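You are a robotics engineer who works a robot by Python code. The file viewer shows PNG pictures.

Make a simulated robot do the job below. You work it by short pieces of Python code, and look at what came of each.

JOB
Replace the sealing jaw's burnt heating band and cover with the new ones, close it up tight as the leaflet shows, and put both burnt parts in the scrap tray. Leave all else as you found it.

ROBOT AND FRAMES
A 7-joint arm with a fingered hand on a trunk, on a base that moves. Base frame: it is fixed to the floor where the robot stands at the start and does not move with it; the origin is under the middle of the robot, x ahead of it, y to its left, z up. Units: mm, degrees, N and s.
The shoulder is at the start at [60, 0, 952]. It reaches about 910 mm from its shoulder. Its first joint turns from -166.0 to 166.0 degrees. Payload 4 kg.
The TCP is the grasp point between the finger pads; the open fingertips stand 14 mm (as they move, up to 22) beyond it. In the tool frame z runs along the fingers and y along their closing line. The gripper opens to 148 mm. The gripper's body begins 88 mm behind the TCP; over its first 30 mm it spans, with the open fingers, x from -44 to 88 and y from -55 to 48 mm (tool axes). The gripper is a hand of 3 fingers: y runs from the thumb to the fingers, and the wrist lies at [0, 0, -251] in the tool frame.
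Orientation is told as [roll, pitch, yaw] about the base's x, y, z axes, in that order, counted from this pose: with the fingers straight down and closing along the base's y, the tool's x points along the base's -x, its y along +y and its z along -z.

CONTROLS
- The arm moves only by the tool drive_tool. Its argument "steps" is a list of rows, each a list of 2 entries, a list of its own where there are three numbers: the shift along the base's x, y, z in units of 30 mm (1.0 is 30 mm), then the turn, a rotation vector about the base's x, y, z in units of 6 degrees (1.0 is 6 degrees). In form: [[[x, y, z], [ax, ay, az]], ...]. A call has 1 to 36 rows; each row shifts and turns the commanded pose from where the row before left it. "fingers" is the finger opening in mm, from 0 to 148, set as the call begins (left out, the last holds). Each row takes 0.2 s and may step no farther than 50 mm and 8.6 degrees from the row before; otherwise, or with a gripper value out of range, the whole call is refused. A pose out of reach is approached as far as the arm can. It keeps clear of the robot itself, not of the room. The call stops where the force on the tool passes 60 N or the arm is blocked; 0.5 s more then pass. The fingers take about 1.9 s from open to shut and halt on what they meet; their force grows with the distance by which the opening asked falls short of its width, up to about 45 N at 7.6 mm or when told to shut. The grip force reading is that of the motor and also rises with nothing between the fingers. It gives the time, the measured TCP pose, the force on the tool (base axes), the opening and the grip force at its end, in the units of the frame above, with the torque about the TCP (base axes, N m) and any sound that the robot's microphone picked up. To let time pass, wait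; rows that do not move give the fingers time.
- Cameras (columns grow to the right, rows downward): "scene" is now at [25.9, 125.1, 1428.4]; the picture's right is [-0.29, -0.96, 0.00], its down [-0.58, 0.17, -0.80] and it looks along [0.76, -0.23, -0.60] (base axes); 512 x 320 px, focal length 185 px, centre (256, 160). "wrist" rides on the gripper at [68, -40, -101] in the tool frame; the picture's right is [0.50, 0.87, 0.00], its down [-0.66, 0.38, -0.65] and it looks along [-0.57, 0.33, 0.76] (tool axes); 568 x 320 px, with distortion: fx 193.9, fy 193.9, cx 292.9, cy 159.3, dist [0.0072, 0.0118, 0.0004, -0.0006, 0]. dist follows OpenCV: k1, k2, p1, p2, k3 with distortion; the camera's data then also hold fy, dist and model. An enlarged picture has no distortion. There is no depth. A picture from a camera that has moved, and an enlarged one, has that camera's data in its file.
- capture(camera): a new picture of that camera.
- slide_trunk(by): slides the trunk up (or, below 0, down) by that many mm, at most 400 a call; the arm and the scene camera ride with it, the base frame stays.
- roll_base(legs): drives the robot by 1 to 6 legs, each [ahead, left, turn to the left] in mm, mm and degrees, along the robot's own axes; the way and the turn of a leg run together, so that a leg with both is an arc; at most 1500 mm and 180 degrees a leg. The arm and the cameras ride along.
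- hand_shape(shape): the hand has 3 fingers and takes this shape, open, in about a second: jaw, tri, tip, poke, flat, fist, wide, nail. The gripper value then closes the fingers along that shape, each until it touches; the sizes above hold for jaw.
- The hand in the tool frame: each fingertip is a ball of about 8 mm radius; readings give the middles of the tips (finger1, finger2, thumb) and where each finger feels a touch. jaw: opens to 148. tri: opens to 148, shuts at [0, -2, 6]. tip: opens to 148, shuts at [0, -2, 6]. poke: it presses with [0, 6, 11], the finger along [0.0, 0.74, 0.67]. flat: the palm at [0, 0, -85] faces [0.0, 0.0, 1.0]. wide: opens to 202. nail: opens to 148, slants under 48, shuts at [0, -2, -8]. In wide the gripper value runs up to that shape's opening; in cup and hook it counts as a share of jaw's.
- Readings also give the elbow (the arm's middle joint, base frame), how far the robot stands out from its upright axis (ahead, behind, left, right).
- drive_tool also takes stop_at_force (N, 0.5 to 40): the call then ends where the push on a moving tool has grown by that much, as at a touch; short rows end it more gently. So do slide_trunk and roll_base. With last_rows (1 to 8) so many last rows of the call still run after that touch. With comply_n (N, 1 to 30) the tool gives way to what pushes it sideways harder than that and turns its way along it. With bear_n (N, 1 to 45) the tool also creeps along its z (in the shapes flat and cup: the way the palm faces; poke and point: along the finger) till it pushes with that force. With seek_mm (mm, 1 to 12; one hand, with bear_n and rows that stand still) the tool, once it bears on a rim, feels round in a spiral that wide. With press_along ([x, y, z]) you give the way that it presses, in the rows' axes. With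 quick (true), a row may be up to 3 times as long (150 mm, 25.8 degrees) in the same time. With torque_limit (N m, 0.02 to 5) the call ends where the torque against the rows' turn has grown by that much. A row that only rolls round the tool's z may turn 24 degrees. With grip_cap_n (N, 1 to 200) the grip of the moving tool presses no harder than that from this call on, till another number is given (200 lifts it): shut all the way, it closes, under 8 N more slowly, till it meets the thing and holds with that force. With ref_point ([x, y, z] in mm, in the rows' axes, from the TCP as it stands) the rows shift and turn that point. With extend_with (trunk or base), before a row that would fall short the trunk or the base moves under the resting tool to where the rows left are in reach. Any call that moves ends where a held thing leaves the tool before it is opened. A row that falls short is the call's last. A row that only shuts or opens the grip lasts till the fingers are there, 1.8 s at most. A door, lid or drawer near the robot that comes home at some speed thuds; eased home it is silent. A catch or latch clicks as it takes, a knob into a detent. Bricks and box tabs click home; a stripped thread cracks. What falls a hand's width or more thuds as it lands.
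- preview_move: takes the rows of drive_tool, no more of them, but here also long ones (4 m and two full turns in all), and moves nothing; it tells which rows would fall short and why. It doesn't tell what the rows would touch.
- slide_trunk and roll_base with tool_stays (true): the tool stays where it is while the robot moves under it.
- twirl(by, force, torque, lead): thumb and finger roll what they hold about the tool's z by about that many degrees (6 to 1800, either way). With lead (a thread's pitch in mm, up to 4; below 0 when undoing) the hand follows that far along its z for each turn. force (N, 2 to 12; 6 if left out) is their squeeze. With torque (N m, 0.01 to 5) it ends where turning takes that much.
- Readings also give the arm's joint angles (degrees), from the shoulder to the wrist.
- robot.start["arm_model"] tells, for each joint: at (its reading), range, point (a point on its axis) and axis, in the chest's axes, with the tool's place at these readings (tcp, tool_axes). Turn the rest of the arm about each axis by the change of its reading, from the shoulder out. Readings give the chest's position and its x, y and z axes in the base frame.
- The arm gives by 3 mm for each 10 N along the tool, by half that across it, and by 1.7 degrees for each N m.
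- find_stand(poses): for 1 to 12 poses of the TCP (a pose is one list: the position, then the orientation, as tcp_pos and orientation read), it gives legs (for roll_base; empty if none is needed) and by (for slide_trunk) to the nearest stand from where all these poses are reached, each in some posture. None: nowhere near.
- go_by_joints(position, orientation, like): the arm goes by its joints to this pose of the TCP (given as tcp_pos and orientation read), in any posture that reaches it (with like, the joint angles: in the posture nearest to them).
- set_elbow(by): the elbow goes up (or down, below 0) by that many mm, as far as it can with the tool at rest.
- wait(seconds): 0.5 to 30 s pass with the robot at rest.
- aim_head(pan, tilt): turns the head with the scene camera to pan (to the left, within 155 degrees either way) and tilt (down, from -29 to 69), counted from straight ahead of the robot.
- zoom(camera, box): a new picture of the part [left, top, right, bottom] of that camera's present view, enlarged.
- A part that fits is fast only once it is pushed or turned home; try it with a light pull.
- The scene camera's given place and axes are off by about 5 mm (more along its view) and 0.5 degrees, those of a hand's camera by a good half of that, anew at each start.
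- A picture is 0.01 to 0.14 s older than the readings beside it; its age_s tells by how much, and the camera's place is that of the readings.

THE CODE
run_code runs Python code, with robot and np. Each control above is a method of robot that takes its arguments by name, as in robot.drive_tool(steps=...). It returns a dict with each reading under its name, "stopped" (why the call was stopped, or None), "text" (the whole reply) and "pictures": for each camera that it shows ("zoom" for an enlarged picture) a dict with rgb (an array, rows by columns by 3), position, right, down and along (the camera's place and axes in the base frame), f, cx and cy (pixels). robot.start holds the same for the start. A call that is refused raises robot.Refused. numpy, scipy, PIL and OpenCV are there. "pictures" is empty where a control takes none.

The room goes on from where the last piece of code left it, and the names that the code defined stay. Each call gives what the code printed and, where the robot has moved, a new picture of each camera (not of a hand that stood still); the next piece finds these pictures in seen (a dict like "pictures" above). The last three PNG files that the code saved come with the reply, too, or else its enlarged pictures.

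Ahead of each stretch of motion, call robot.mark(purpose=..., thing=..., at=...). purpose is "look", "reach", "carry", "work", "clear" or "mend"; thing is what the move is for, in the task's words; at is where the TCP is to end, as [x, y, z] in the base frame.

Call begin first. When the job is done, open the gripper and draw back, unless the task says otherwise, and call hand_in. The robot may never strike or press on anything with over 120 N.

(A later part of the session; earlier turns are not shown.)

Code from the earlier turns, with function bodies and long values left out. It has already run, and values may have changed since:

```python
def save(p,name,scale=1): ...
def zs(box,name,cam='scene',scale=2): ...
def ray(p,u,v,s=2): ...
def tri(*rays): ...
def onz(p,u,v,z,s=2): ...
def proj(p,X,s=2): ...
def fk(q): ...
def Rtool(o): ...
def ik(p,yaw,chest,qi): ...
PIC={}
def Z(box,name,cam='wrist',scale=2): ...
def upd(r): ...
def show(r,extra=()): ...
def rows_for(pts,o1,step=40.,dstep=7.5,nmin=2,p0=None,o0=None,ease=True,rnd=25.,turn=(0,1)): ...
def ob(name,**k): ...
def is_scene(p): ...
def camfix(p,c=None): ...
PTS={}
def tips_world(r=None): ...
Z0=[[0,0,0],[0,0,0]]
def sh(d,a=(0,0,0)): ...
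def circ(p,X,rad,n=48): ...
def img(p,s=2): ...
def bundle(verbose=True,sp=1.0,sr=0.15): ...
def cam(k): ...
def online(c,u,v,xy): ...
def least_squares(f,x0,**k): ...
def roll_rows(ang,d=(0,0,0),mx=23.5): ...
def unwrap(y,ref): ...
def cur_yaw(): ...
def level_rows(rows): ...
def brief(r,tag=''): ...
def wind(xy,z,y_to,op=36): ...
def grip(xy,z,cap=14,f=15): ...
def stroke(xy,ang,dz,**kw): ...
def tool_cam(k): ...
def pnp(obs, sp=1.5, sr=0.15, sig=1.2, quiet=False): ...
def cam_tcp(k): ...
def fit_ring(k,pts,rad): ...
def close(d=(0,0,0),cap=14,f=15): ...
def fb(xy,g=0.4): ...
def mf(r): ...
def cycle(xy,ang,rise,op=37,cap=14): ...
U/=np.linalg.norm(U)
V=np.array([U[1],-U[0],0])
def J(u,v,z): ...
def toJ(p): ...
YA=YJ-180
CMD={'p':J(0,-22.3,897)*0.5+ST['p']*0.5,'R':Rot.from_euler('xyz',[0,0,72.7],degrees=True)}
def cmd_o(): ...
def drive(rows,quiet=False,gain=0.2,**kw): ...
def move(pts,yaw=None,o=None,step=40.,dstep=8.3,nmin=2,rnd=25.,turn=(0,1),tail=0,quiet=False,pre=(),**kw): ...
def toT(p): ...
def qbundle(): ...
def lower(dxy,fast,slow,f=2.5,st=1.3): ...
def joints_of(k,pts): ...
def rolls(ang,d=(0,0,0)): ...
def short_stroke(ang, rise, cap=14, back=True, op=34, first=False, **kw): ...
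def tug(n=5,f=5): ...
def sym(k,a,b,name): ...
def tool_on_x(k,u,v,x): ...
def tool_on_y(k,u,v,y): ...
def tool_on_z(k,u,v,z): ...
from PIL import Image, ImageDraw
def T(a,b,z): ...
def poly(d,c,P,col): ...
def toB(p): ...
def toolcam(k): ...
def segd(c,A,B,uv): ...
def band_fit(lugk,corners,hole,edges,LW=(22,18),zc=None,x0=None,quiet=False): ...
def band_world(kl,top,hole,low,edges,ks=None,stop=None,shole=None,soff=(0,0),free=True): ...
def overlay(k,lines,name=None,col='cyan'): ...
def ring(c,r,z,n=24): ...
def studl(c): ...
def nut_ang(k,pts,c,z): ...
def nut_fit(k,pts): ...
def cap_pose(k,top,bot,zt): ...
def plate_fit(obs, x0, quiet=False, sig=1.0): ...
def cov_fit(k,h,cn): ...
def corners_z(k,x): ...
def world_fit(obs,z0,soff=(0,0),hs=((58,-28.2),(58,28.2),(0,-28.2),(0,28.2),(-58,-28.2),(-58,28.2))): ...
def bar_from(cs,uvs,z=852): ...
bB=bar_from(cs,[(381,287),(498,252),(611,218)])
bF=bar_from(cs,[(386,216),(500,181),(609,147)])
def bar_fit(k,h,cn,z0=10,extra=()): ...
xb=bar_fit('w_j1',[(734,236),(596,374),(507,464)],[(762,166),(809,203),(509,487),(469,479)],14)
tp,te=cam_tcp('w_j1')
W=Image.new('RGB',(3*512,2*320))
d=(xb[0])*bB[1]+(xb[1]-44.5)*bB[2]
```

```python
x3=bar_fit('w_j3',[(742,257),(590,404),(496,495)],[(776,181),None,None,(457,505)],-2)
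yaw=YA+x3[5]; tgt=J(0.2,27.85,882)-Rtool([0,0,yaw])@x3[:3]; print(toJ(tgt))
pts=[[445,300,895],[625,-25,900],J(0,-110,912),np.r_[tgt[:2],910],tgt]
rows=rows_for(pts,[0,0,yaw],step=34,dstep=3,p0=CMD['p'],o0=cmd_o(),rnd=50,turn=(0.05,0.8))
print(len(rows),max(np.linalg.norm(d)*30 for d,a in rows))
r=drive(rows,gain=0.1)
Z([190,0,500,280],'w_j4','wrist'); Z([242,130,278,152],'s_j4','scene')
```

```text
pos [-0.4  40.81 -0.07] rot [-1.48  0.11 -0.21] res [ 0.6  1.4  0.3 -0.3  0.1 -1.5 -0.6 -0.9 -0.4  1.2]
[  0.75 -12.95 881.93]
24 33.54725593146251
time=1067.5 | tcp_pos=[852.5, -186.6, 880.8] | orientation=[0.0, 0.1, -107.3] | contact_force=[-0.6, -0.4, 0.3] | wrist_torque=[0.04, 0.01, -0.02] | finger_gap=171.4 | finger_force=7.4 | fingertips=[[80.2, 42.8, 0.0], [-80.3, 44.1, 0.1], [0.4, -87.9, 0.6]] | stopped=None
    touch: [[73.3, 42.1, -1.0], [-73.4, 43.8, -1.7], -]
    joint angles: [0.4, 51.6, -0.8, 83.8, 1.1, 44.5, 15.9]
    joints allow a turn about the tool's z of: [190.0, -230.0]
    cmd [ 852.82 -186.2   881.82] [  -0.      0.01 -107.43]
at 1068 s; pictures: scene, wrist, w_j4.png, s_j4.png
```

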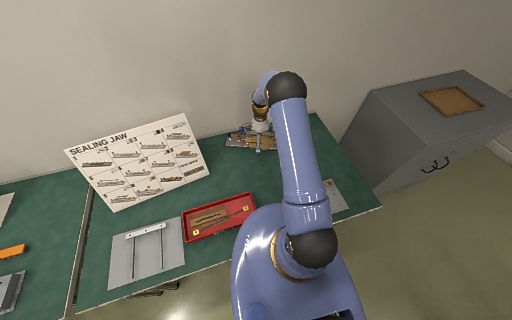

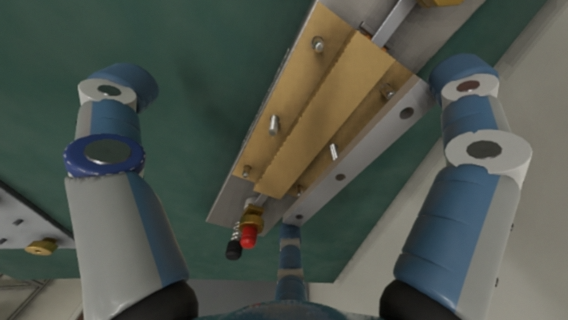

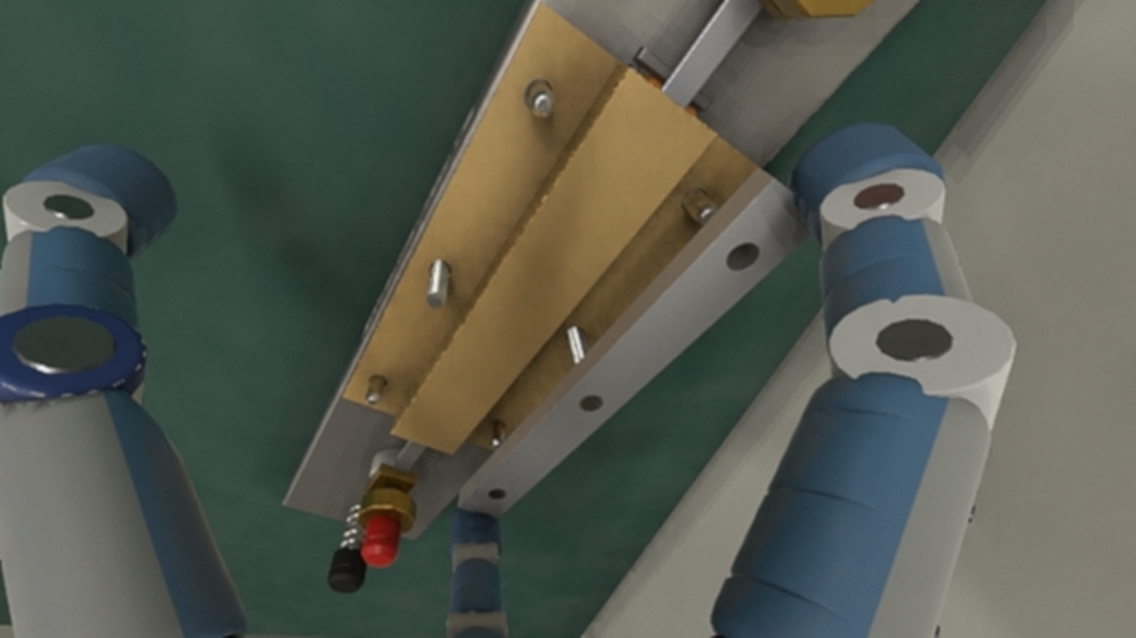

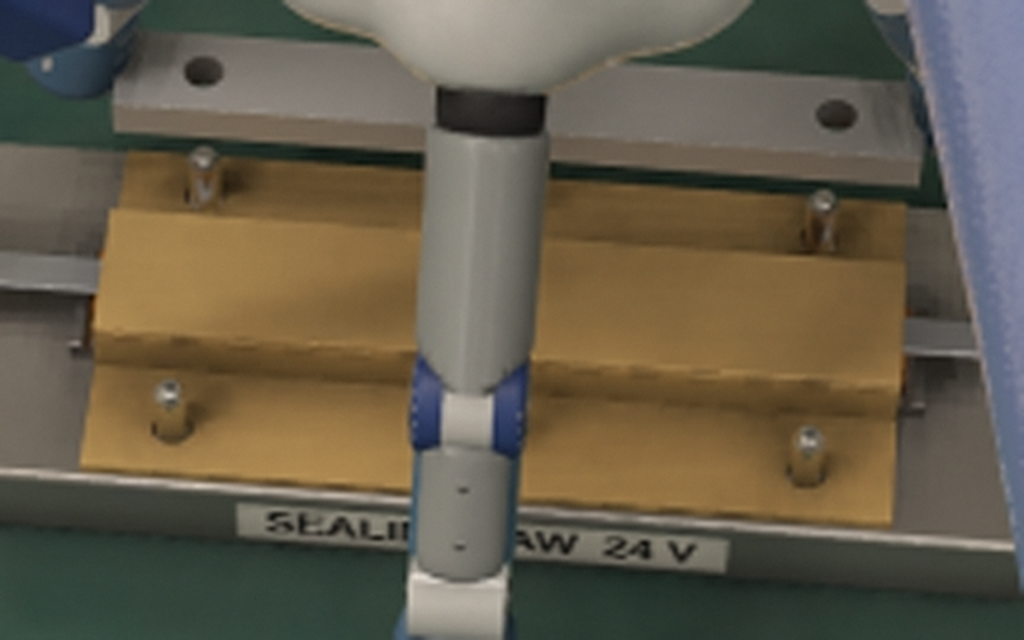

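```python
Z([370,55,450,135],'w_j4a','wrist'); Z([255,165,355,240],'w_j4b','wrist')
```

```text
at 1071 s; pictures: w_j4a.png, w_j4b.png
```

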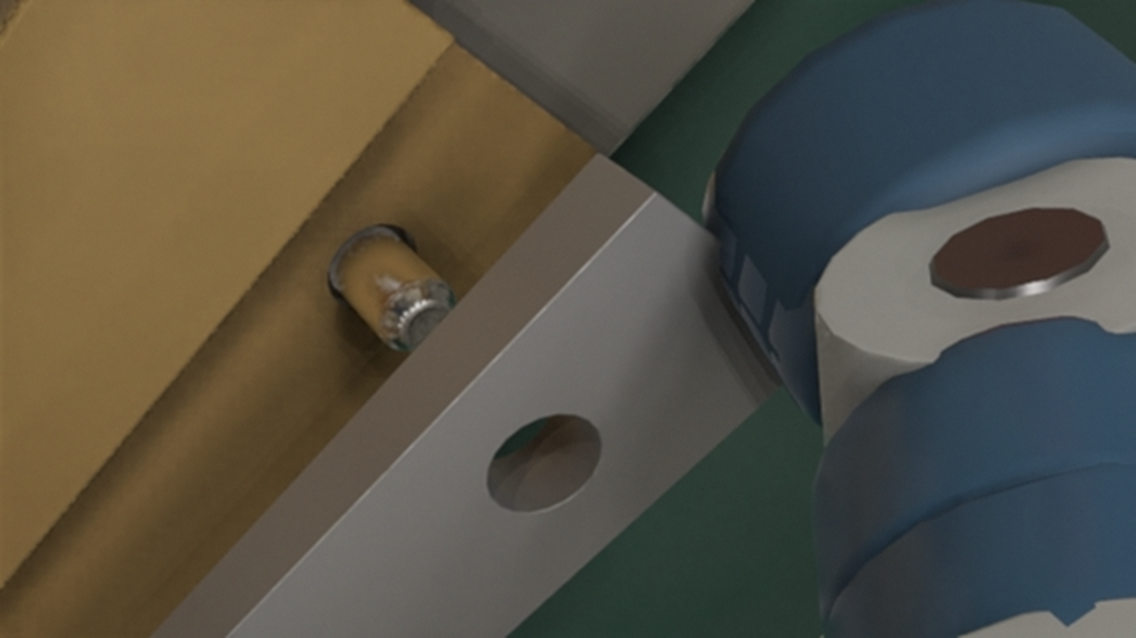

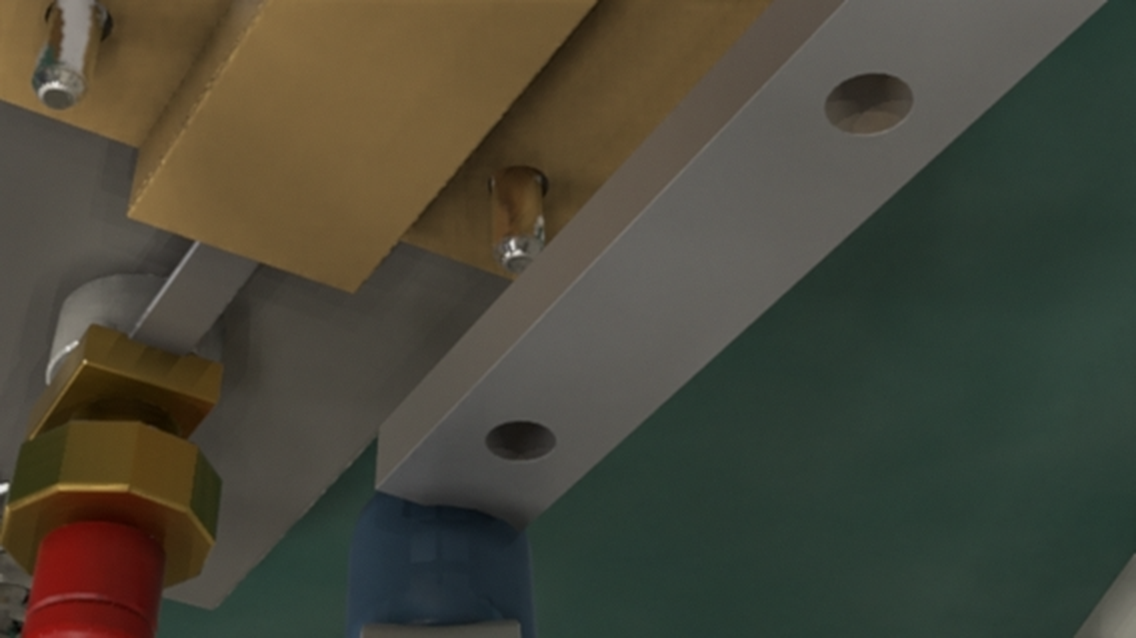

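```python
pnp([('w_j4a',(428,322),'pinBL'),('w_j4b',(517,264),'pinBR'),('w_j4b',(57,97),'pinFR'),('w_j4b',(213,609),'baseBR'),('w_j4',(543,104),'pinFL'),('w_j4',(436,298),'studF')],sig=2)
print(toJ(cam_tcp('w_j4a')[0]),cam_tcp('w_j4a')[1],toJ(CMD['p']))
so=np.mean([np.array([203.5,157])-proj(cam('s_j4'),PTS['pinBL']),np.array([824.5,200])-proj(cam('s_j4'),PTS['pinBR'])],0); print(so)
ow=[('w_j4a',(544,463),(58,0,0)),('w_j4b',(869,104),(0,0,0)),('w_j4b',(520,440),(-58,0,0)),('w_j4a',(655,193),(74,-9,0)),('w_j4a',(599,153),(74,-9,8.3)),('w_j4b',(375,488),(-74,-9,0)),('w_j4b',(379,428),(-74,-9,8.3))]
os_=[('s_j4',(203,71),(58,0,0)),('s_j4',(836,114),(-58,0,0)),('s_j4',(114,104),(74,-9,0)),('s_j4',(114,133),(74,-9,8.3)),('s_j4',(922,159),(-74,-9,0)),('s_j4',(920,186),(-74,-9,8.3))]
hs=((58,0),(0,0),(-58,0))
x=world_fit(ow,882,hs=hs); x=world_fit(ow+os_,882,so,hs=hs)
print([toJ(PTS[k]).round(2) for k in ('pinBL','studB','pinBR')])
```

```text
pose fix [ 0.25  0.68 -0.75] [-0.06  0.06 -0.02] res [-0.42  1.    4.17 -3.69 -2.62 -0.16 -1.14  2.11 -0.1  -0.01  0.67  1.98]
[ -1.01 -12.83 881.84] [  -0.06    0.18 -107.35] [  0.7  -12.97 881.82]
[ 0.32 -1.24]
centre [ -1.36  27.98 881.65] rot [-2.46 -0.39  0.08] res [ 0.5  0.9  0.8 -0.1  0.2  1.1  0.4 -0.5 -1.4 -0.1 -0.7  0.6  0.1 -2. ]
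  hole (58, 0) [ 56.63  28.07 881.25]
  hole (0, 0) [ -1.36  27.98 881.65]
  hole (-58, 0) [-59.36  27.9  882.04]
centre [ -1.24  27.76 881.95] rot [-2.47 -0.2  -0.09] res [ 0.9  0.6  0.6  0.2  0.3  1.2  1.  -1.5 -0.8 -1.3 -0.5  0.6  0.3 -2.   2.2  0.1  2.   0.1  0.4 -0.3  1.6 -0.3  1.9 -0.1  1.1  0.8]
  hole (58, 0) [ 56.76  27.67 881.75]
  hole (0, 0) [ -1.24  27.76 881.95]
  hole (-58, 0) [-59.24  27.84 882.15]
[array([ 58.01,  27.83, 858.01]), array([  0.36,  27.7 , 866.68]), array([-57.71,  27.99, 858.1 ])]
at 1071 s; pictures: none, as the robot has not moved
```

```python
d=1.1*U-0.1*V
rows=[sh(np.r_[d[:2],-2.5]),sh([0,0,-2.5])]+[sh([0,0,-1.6])]*9+[sh([0,0,-1.8])]*3+[sh([0,0,-1.0])]*3+[Z0]
r=drive(rows,stop_at_force=3)
Z([190,0,500,280],'w_j5','wrist'); Z([242,130,278,152],'s_j5','scene')
```

```text
time=1076.7 | tcp_pos=[853.8, -185.2, 854.9] | orientation=[0.1, 0.2, -107.3] | contact_force=[-0.4, 0.2, 0.6] | wrist_torque=[0.01, -0.06, -0.02] | finger_gap=171.3 | finger_force=7.5 | fingertips=[[80.2, 42.8, 0.0], [-80.3, 44.1, 0.1], [0.4, -87.9, 0.6]] | stopped=None
    touch: [[73.9, 42.7, -0.5], [-73.8, 44.2, -0.9], -]
    joint angles: [0.2, 54.8, -0.8, 83.1, 1.2, 42.0, 16.0]
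    joints allow a turn about the tool's z of: [190.0, -230.0]
    cmd [ 853.2  -185.14  854.2 ] [   0.02    0.05 -107.41]
at 1078 s; pictures: scene, wrist, w_j5.png, s_j5.png
```

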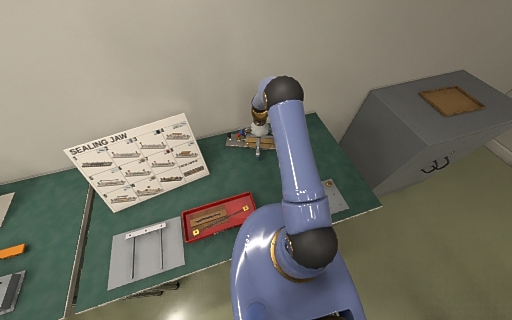

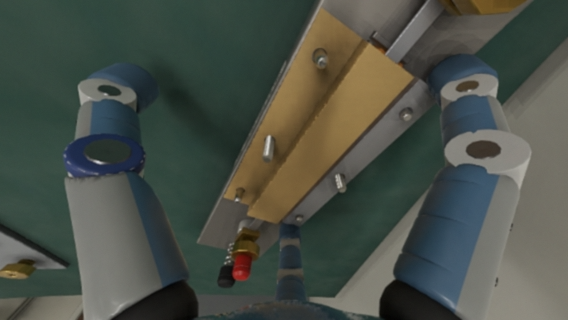

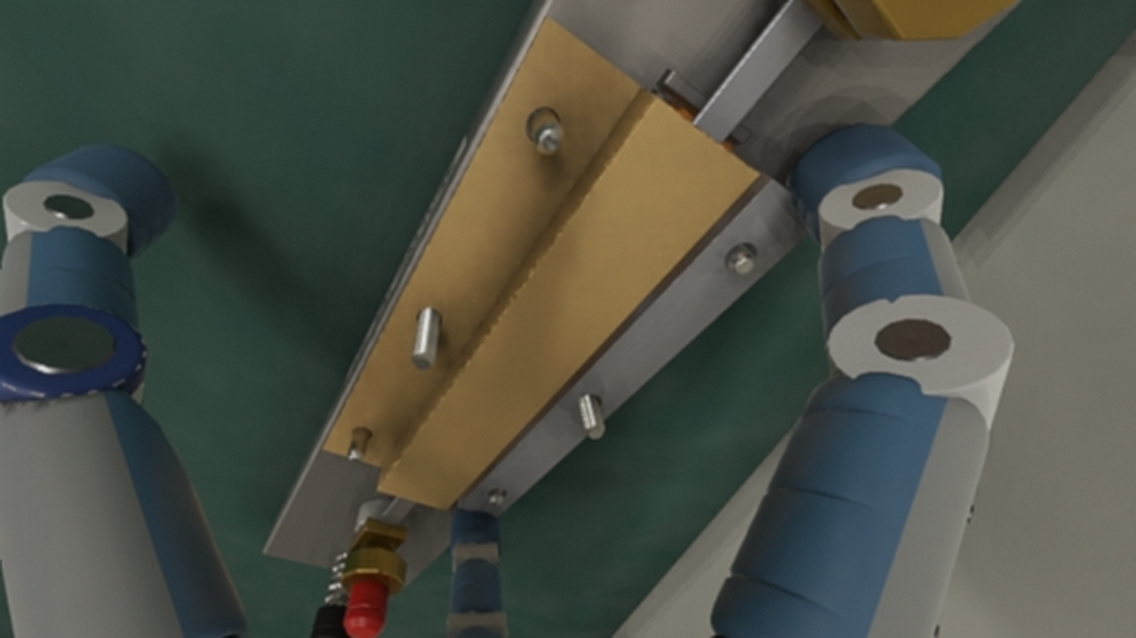

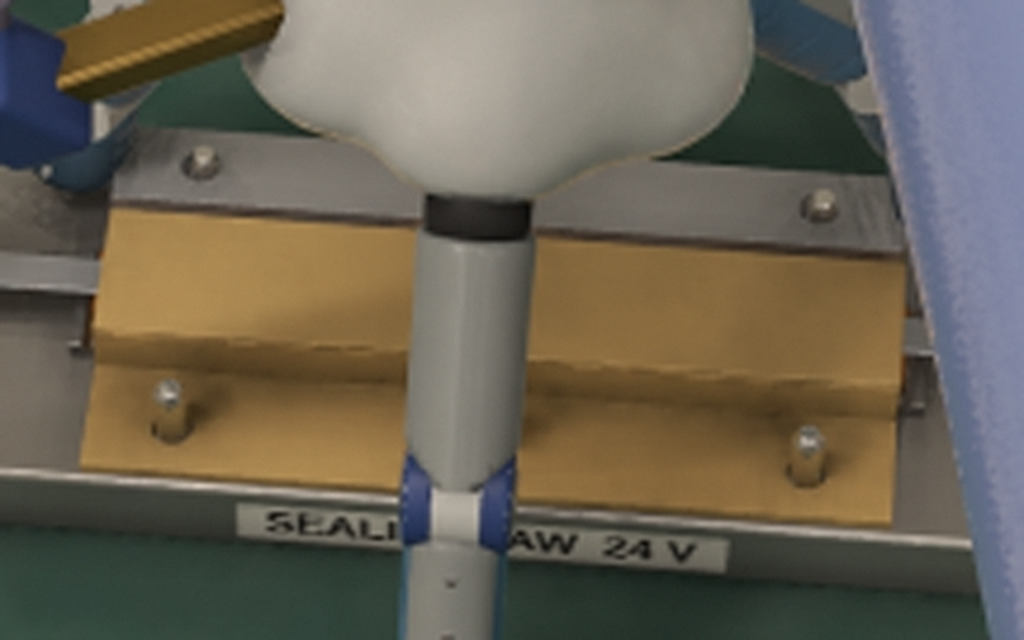

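```python
robot.mark(purpose='clear',thing='back clamp bar',at=J(0,-14,912).round(1).tolist())
r=drive([sh([0,0,-0.5]),Z0,Z0,sh([0,0,2]),sh([0,0,6]),sh([0,0,12])],fingers=183,quiet=True,gain=0); brief(r)
tgt=bF[0]-44*bF[2]; tgt[2]=866
robot.mark(purpose='reach',thing='front clamp bar',at=[round(tgt[0],1),round(tgt[1],1),849.5])
p=CMD['p'].copy()
r=move([[p[0],p[1],925],[625,-25,915],[tgt[0]+5,tgt[1]-15,895],tgt],yaw=bF[3],rnd=35,step=44,tail=6,turn=(0.15,0.9))
Z([230,0,560,280],'w_k1','wrist'); Z([225,120,300,166],'s_k1','scene')
```

```text
t 1079.8 p [ 853.6 -185.1  872.1] o [   0.1    0.2 -107.3] F [-0.6 -1.  -0.3] Tz 0.02 gap 183.2 0.0  []
time=1084.6 | tcp_pos=[471.2, 338.6, 866.5] | orientation=[0.2, -0.1, -83.7] | contact_force=[1.4, -0.4, -0.4] | wrist_torque=[0.02, 0.01, 0.0] | finger_gap=183.2 | finger_force=0.0 | fingertips=[[86.0, 50.1, -6.3], [-86.1, 49.7, -5.7], [0.5, -99.4, -6.3]] | stopped=None
    joint angles: [-70.4, 53.6, 3.7, 83.1, -4.5, 43.5, 69.8]
    joints allow a turn about the tool's z of: [140.0, -280.0]
    cmd [471.39 336.41 866.08] [  0.03  -0.02 -83.66]
at 1085 s; pictures: scene, wrist, w_k1.png, s_k1.png
```

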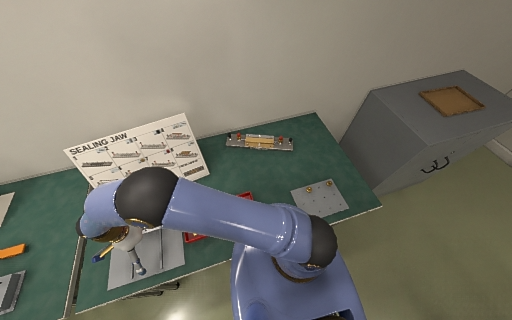

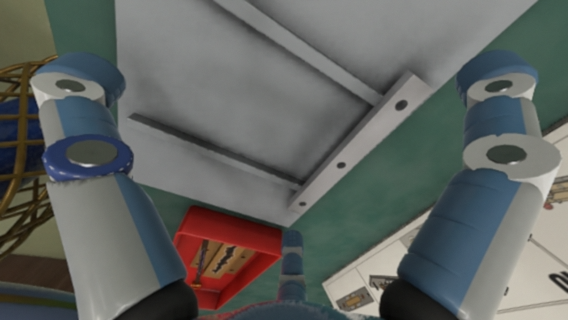

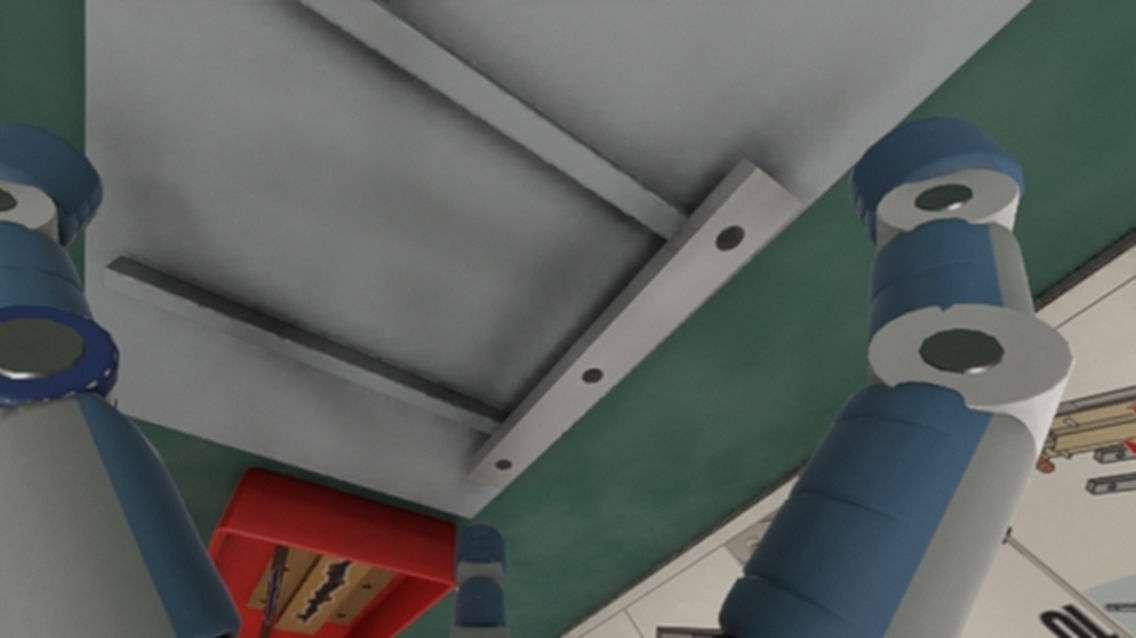

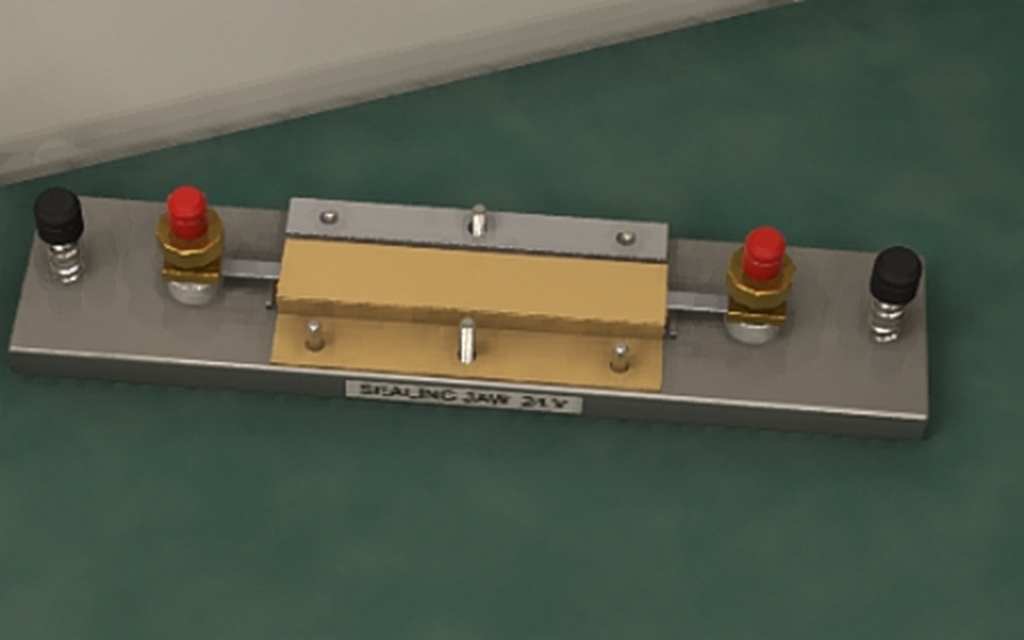

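```python
xb=bar_fit('w_k1',[(729,237),(592,375),(503,465)],[(757,167),(803,204),(505,487),(466,480)],14)
d=(xb[0]*0.6)*bF[1]+(xb[1]-46)*bF[2]; print(d)
r=lower(d[:2],xb[2]+2.0-4.5,4.5,f=3)
r=drive([Z0]*5,fingers=156,grip_cap_n=7)
if 168<r['finger_gap']<175:
    robot.mark(purpose='carry',thing='front clamp bar',at=J(0,-71,854).round(1).tolist())
    r=drive([sh([0,0,d]) for d in (2,4,6,7,5,2)],gain=0.2)
Z([230,0,560,280],'w_k3','wrist')
```

```text
pos [-0.24 45.06 15.06] rot [ 3.02  0.09 -0.27] res [-0.3  0.9  0.2  0.7  1.2 -0.5  0.4  0.6 -0.2 -1.7 -2.4  1.4  1.  -1.3]
[-0.92 -0.25 -0.  ]
time=1086.4 | tcp_pos=[470.9, 335.9, 848.7] | orientation=[0.2, -0.1, -83.7] | contact_force=[0.2, -0.5, -0.6] | wrist_torque=[-0.01, 0.03, 0.0] | finger_gap=183.2 | finger_force=0.1 | fingertips=[[86.0, 50.1, -6.3], [-86.1, 49.7, -5.7], [0.5, -99.4, -6.3]] | stopped=None
    joint angles: [-70.5, 55.4, 3.6, 83.0, -4.6, 41.8, 69.8]
    joints allow a turn about the tool's z of: [140.0, -280.0]
    cmd [470.55 336.11 848.95] [  0.06  -0.03 -83.67]
time=1092.4 | tcp_pos=[471.4, 335.9, 850.2] | orientation=[0.3, 0.0, -83.7] | contact_force=[0.6, 0.0, 1.8] | wrist_torque=[0.05, -0.07, -0.01] | finger_gap=168.2 | finger_force=6.6 | fingertips=[[80.3, 43.0, 0.2], [-79.3, 43.4, -0.9], [0.2, -85.9, 3.5]] | stopped=None
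    mean force: [0.63, 0.16, 1.4]
    touch: [[73.6, 43.4, -3.5], [-74.1, 42.5, -3.2], -]
    joint angles: [-70.6, 55.3, 3.5, 83.1, -4.6, 41.7, 69.9]
    joints allow a turn about the tool's z of: [140.0, -280.0]
    cmd [470.72 336.07 849.2 ] [  0.11  -0.03 -83.67]
time=1093.9 | tcp_pos=[470.1, 335.5, 875.2] | orientation=[0.1, -0.1, -83.7] | contact_force=[0.3, 0.8, -0.7] | wrist_torque=[-0.02, 0.02, -0.01] | finger_gap=168.2 | finger_force=6.9 | fingertips=[[80.3, 43.0, 0.2], [-80.6, 43.2, -0.7], [0.2, -85.9, 3.5]] | stopped=None
    touch: [[75.2, 41.6, -1.4], [-73.7, 43.0, -1.7], -]
    joint angles: [-70.4, 52.4, 3.8, 83.7, -4.4, 44.1, 69.7]
    joints allow a turn about the tool's z of: [140.0, -280.0]
    cmd [470.6  335.96 875.2 ] [  0.11  -0.04 -83.68]
at 1094 s; pictures: scene, wrist, w_k3.png
```

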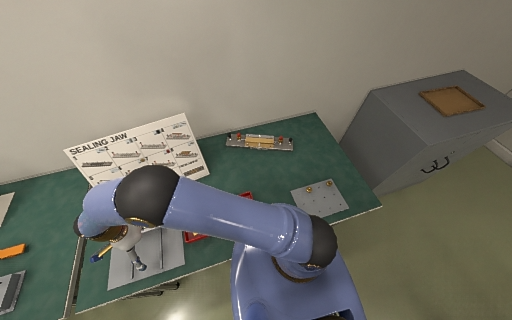

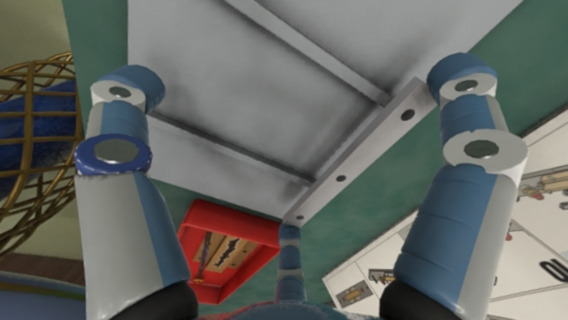

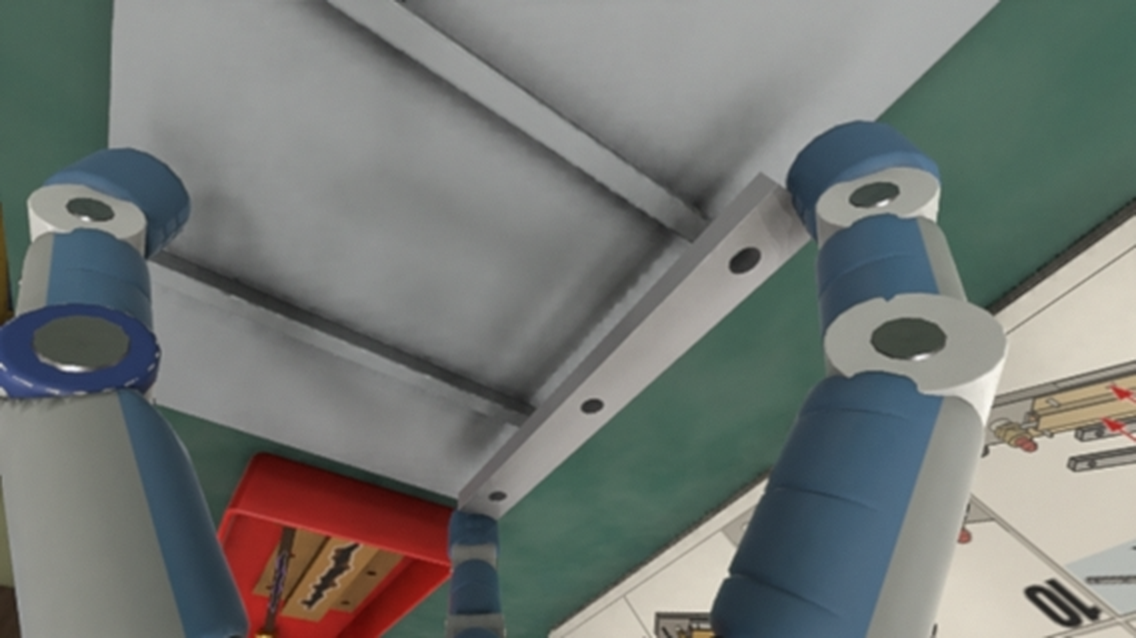

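```python
x3=bar_fit('w_k3',[(744,259),(592,406),(497,496)],[(778,184),None,None,(458,506)],-2)
yaw=YA+x3[5]; tgt=J(0.6,-28.3,882)-Rtool([0,0,yaw])@x3[:3]; print(toJ(tgt))
pts=[[480,300,895],[620,-20,898],J(0,-135,900),np.r_[tgt[:2],896],tgt]
rows=rows_for(pts,[0,0,yaw],step=34,dstep=3,p0=CMD['p'],o0=cmd_o(),rnd=50,turn=(0.05,0.8))
print(len(rows),max(np.linalg.norm(d)*30 for d,a in rows))
r=drive(rows,gain=0.1)
Z([370,55,450,135],'w_k4a','wrist'); Z([255,165,355,240],'w_k4b','wrist'); Z([242,130,278,152],'s_k4','scene')
```

```text
pos [-0.6  41.63 -0.16] rot [-2.09 -0.05 -0.03] res [ 0.7  1.8  0.  -0.8  0.2 -1.2 -0.6 -1.  -0.3  1.3]
[  1.22 -69.93 881.84]
22 32.92268701075348
time=1101.7 | tcp_pos=[798.1, -169.4, 883.3] | orientation=[0.0, 0.1, -107.0] | contact_force=[-0.2, -0.7, -1.4] | wrist_torque=[0.02, 0.01, -0.02] | finger_gap=168.1 | finger_force=7.2 | fingertips=[[80.2, 42.4, 0.2], [-79.6, 43.0, -0.5], [0.2, -85.9, 3.5]] | stopped=None
    touch: [[73.9, 41.5, -0.4], [-73.9, 42.7, -2.3], -]
    joint angles: [0.3, 44.5, 1.8, 98.5, -2.0, 36.9, 19.8]
    joints allow a turn about the tool's z of: [200.0, -240.0]
    cmd [ 798.53 -168.89  881.99] [  -0.      0.01 -107.24]
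at 1103 s; pictures: scene, wrist, w_k4a.png, w_k4b.png, s_k4.png
```

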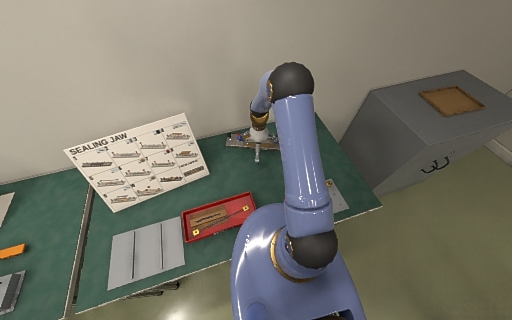

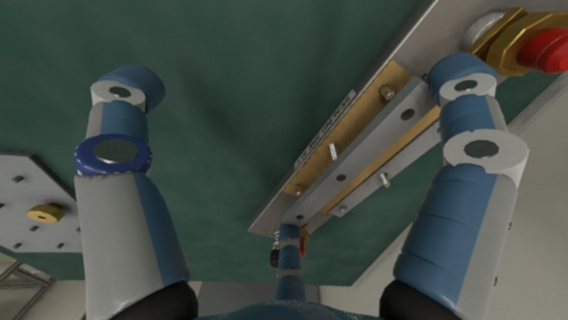

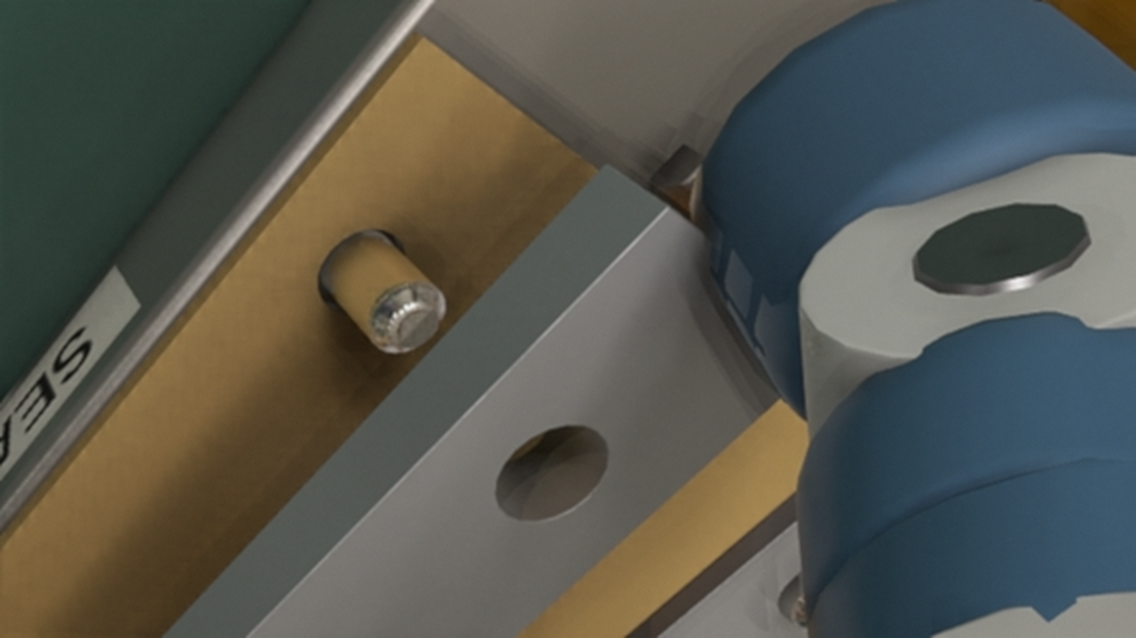

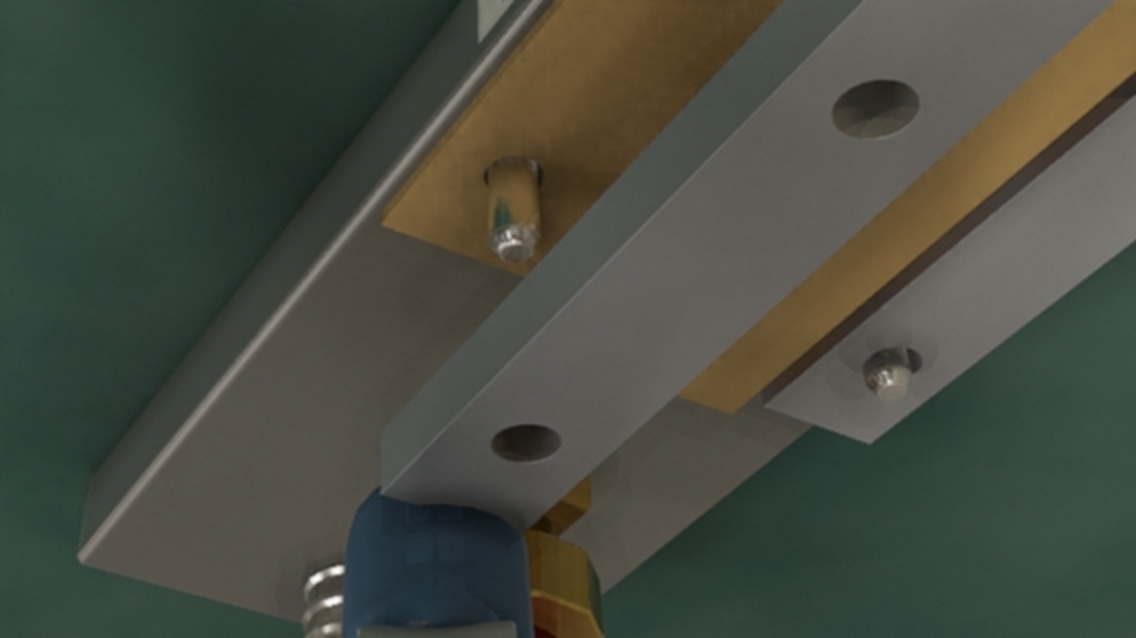

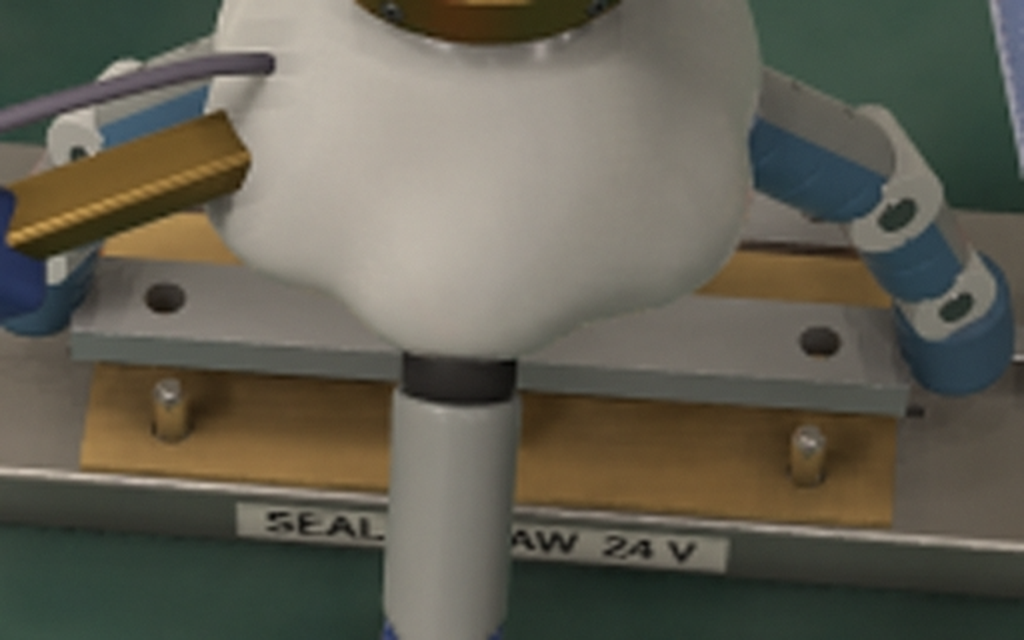

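```python
pnp([('w_k4a',(416,324),'pinFL'),('w_k4b',(514,252),'pinFR'),('w_k4b',(892,392),'pinBR'),('w_k4b',(80,561),'baseFR')],sig=2)
print(toJ(cam_tcp('w_k4a')[0]),cam_tcp('w_k4a')[1],toJ(CMD['p']))
so=np.mean([np.array([169.5,390])-proj(cam('s_k4'),PTS['pinFL']),np.array([809.5,436])-proj(cam('s_k4'),PTS['pinFR'])],0); print(so)
ow=[('w_k4a',(552,473),(58,0,0)),('w_k4b',(875,109),(0,0,0)),('w_k4b',(526,443),(-58,0,0)),('w_k4a',(668,206),(74,-9,0)),('w_k4a',(606,166),(74,-9,8.3)),('w_k4b',(381,493),(-74,-9,0)),('w_k4b',(384,432),(-74,-9,8.3))]
os_=[('s_k4',(165,298),(58,0,0)),('s_k4',(820,342),(-58,0,0)),('s_k4',(72,331),(74,-9,0)),('s_k4',(73,359),(74,-9,8.3)),('s_k4',(908,387),(-74,-9,0)),('s_k4',(906,414),(-74,-9,8.3))]
x=world_fit(ow,882,hs=hs); x=world_fit(ow+os_,882,so,hs=hs)
print([toJ(PTS[k]).round(2) for k in ('pinFL','studF','pinFR')])
```

```text
pose fix [-0.38  0.01 -0.74] [-0.01  0.12  0.07] res [-0.42  0.34 -0.52  1.28  1.84 -2.54 -0.89  0.59]
[ -0.12 -69.14 883.34] [  -0.14    0.1  -106.96] [  1.15 -69.96 881.99]
[-0.19 -0.02]
centre [ -0.39 -27.15 883.55] rot [-0.95 -0.61 -0.45] res [ 1.4  1.4 -0.1 -1.4  0.4  1.1 -0.4 -0.  -0.8 -0.7 -0.3  0.9 -0.1 -1.5]
  hole (58, 0) [ 57.6  -27.61 882.93]
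  hole (0, 0) [ -0.39 -27.15 883.55]
  hole (-58, 0) [-58.39 -26.7  884.18]
centre [ -0.38 -27.24 883.63] rot [-1.02 -0.51 -0.46] res [ 1.6  1.7 -0.4 -1.3  0.1  0.8 -0.   0.  -0.3 -0.7 -0.6  0.4 -0.3 -1.9  0.7  0.3  0.4 -1.5 -0.6  1.   0.3  1.5  1.  -1.   0.3 -0. ]
  hole (58, 0) [ 57.62 -27.7  883.11]
  hole (0, 0) [ -0.38 -27.24 883.63]
  hole (-58, 0) [-58.37 -26.79 884.15]
[array([ 57.85, -28.42, 858.35]), array([  0.55, -28.14, 866.26]), array([-58.01, -28.37, 858.71])]
at 1103 s; pictures: none, as the robot has not moved
```

```python
d=0.7*U-1.0*V
rows=[sh(np.r_[d[:2],-3],[0,0,-0.42]),sh([0,0,-3])]+[sh([0,0,-1.6])]*9+[sh([0,0,-1.8])]*3+[sh([0,0,-1.0])]*3+[Z0]
r=drive(rows,stop_at_force=3)
Z([190,0,500,280],'w_k5','wrist'); Z([242,130,278,152],'s_k5','scene')
```

```text
time=1110.2 | tcp_pos=[796.6, -168.8, 856.5] | orientation=[0.1, 0.0, -107.5] | contact_force=[1.0, -0.5, 1.5] | wrist_torque=[-0.05, -0.08, 0.02] | finger_gap=168.2 | finger_force=7.4 | fingertips=[[79.4, 43.2, -0.2], [-80.0, 43.6, -1.5], [0.2, -85.9, 3.5]] | stopped=stopped in row 18: the force on the tool changed by as much as was asked; the commanded pose now lies on the row's line, as far along as the tool got
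    touch: [[74.1, 42.6, -2.5], [-74.1, 44.0, -2.4], -]
    joint angles: [-0.2, 48.1, 1.4, 98.3, -1.9, 33.5, 20.4]
    joints allow a turn about the tool's z of: [200.0, -240.0]
    stopped in row 18: the force on the tool changed by as much as was asked; the commanded pose now lies on the row's line, as far along as the tool got
    cmd [ 796.6 -168.8  856.5] [  -0.      0.01 -107.24]
at 1111 s; pictures: scene, wrist, w_k5.png, s_k5.png
```

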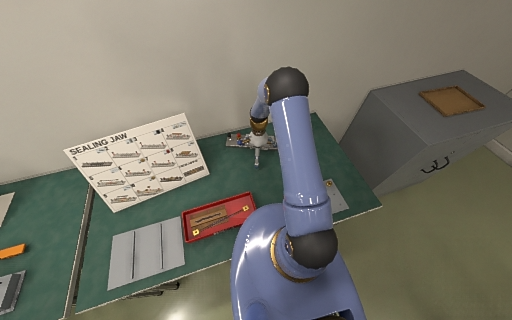

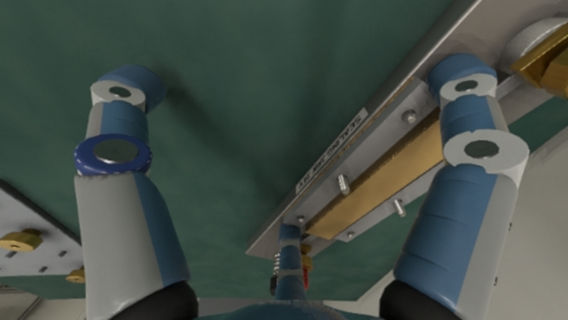

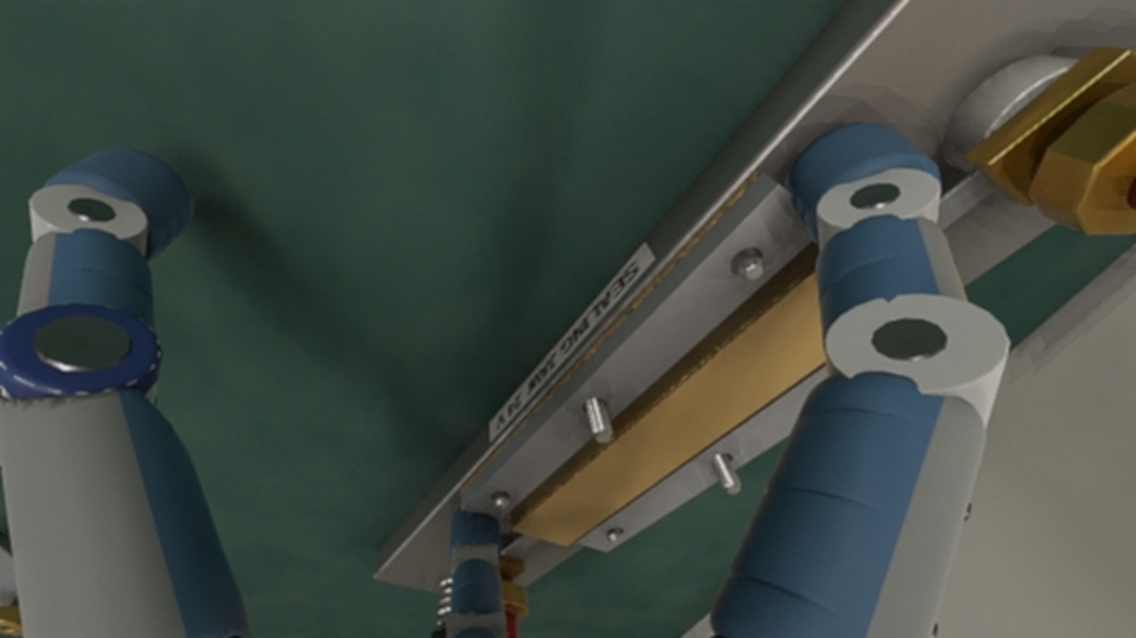

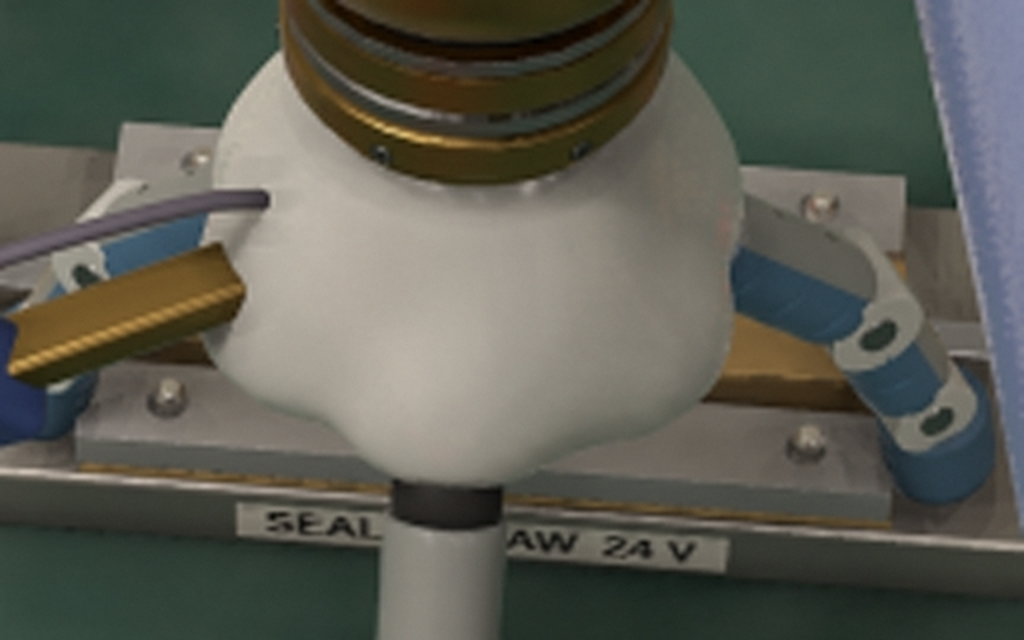

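```python
robot.mark(purpose='clear',thing='front clamp bar',at=J(0,-72,902).round(1).tolist())
r=drive([sh([0,0,0.3]),Z0,Z0,sh([0,0,2]),sh([0,0,7]),sh([0,0,14]),sh([0,0,15]),sh([0,0,8])],fingers=181,quiet=True,gain=0.3); brief(r)
pk=np.array([549.1,-347.4,853])
robot.mark(purpose='reach',thing='back clamp thumb nut',at=pk.tolist())
r=upd(robot.hand_shape(shape='tip'))
r=move([[690,-260,908],[pk[0]+8,pk[1]+3,900],[pk[0],pk[1],874]],yaw=15,fingers=34,grip_cap_n=14,tail=8,rnd=35,turn=(0,0.75))
Z([225,75,365,195],'w_l1','wrist'); Z([150,0,470,180],'w_l1p','wrist'); Z([225,120,300,166],'s_l1','scene')
```

```text
t 1113.8 p [ 798.6 -168.8  901.7] o [   0.1    0.1 -107.5] F [ 0.3 -0.3 -0.3] Tz 0.03 gap 181.4 0.1  []
time=1120.5 | tcp_pos=[549.3, -345.3, 873.6] | orientation=[0.4, 0.0, 14.6] | contact_force=[-0.4, 0.4, 0.2] | wrist_torque=[0.04, 0.02, 0.03] | finger_gap=36.3 | finger_force=0.0 | fingertips=[[22.0, 12.0, 4.1], [-20.5, 11.8, 5.4], [-0.1, -25.8, 6.2]] | stopped=None
    joint angles: [55.3, 30.3, 21.4, 140.6, -43.9, 15.1, -98.2]
    joints allow a turn about the tool's z of: [360.0, -100.0]
    cmd [ 549.13 -347.08  873.94] [ 0.06 -0.   14.94]
at 1121 s; pictures: scene, wrist, w_l1.png, w_l1p.png, s_l1.png
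```

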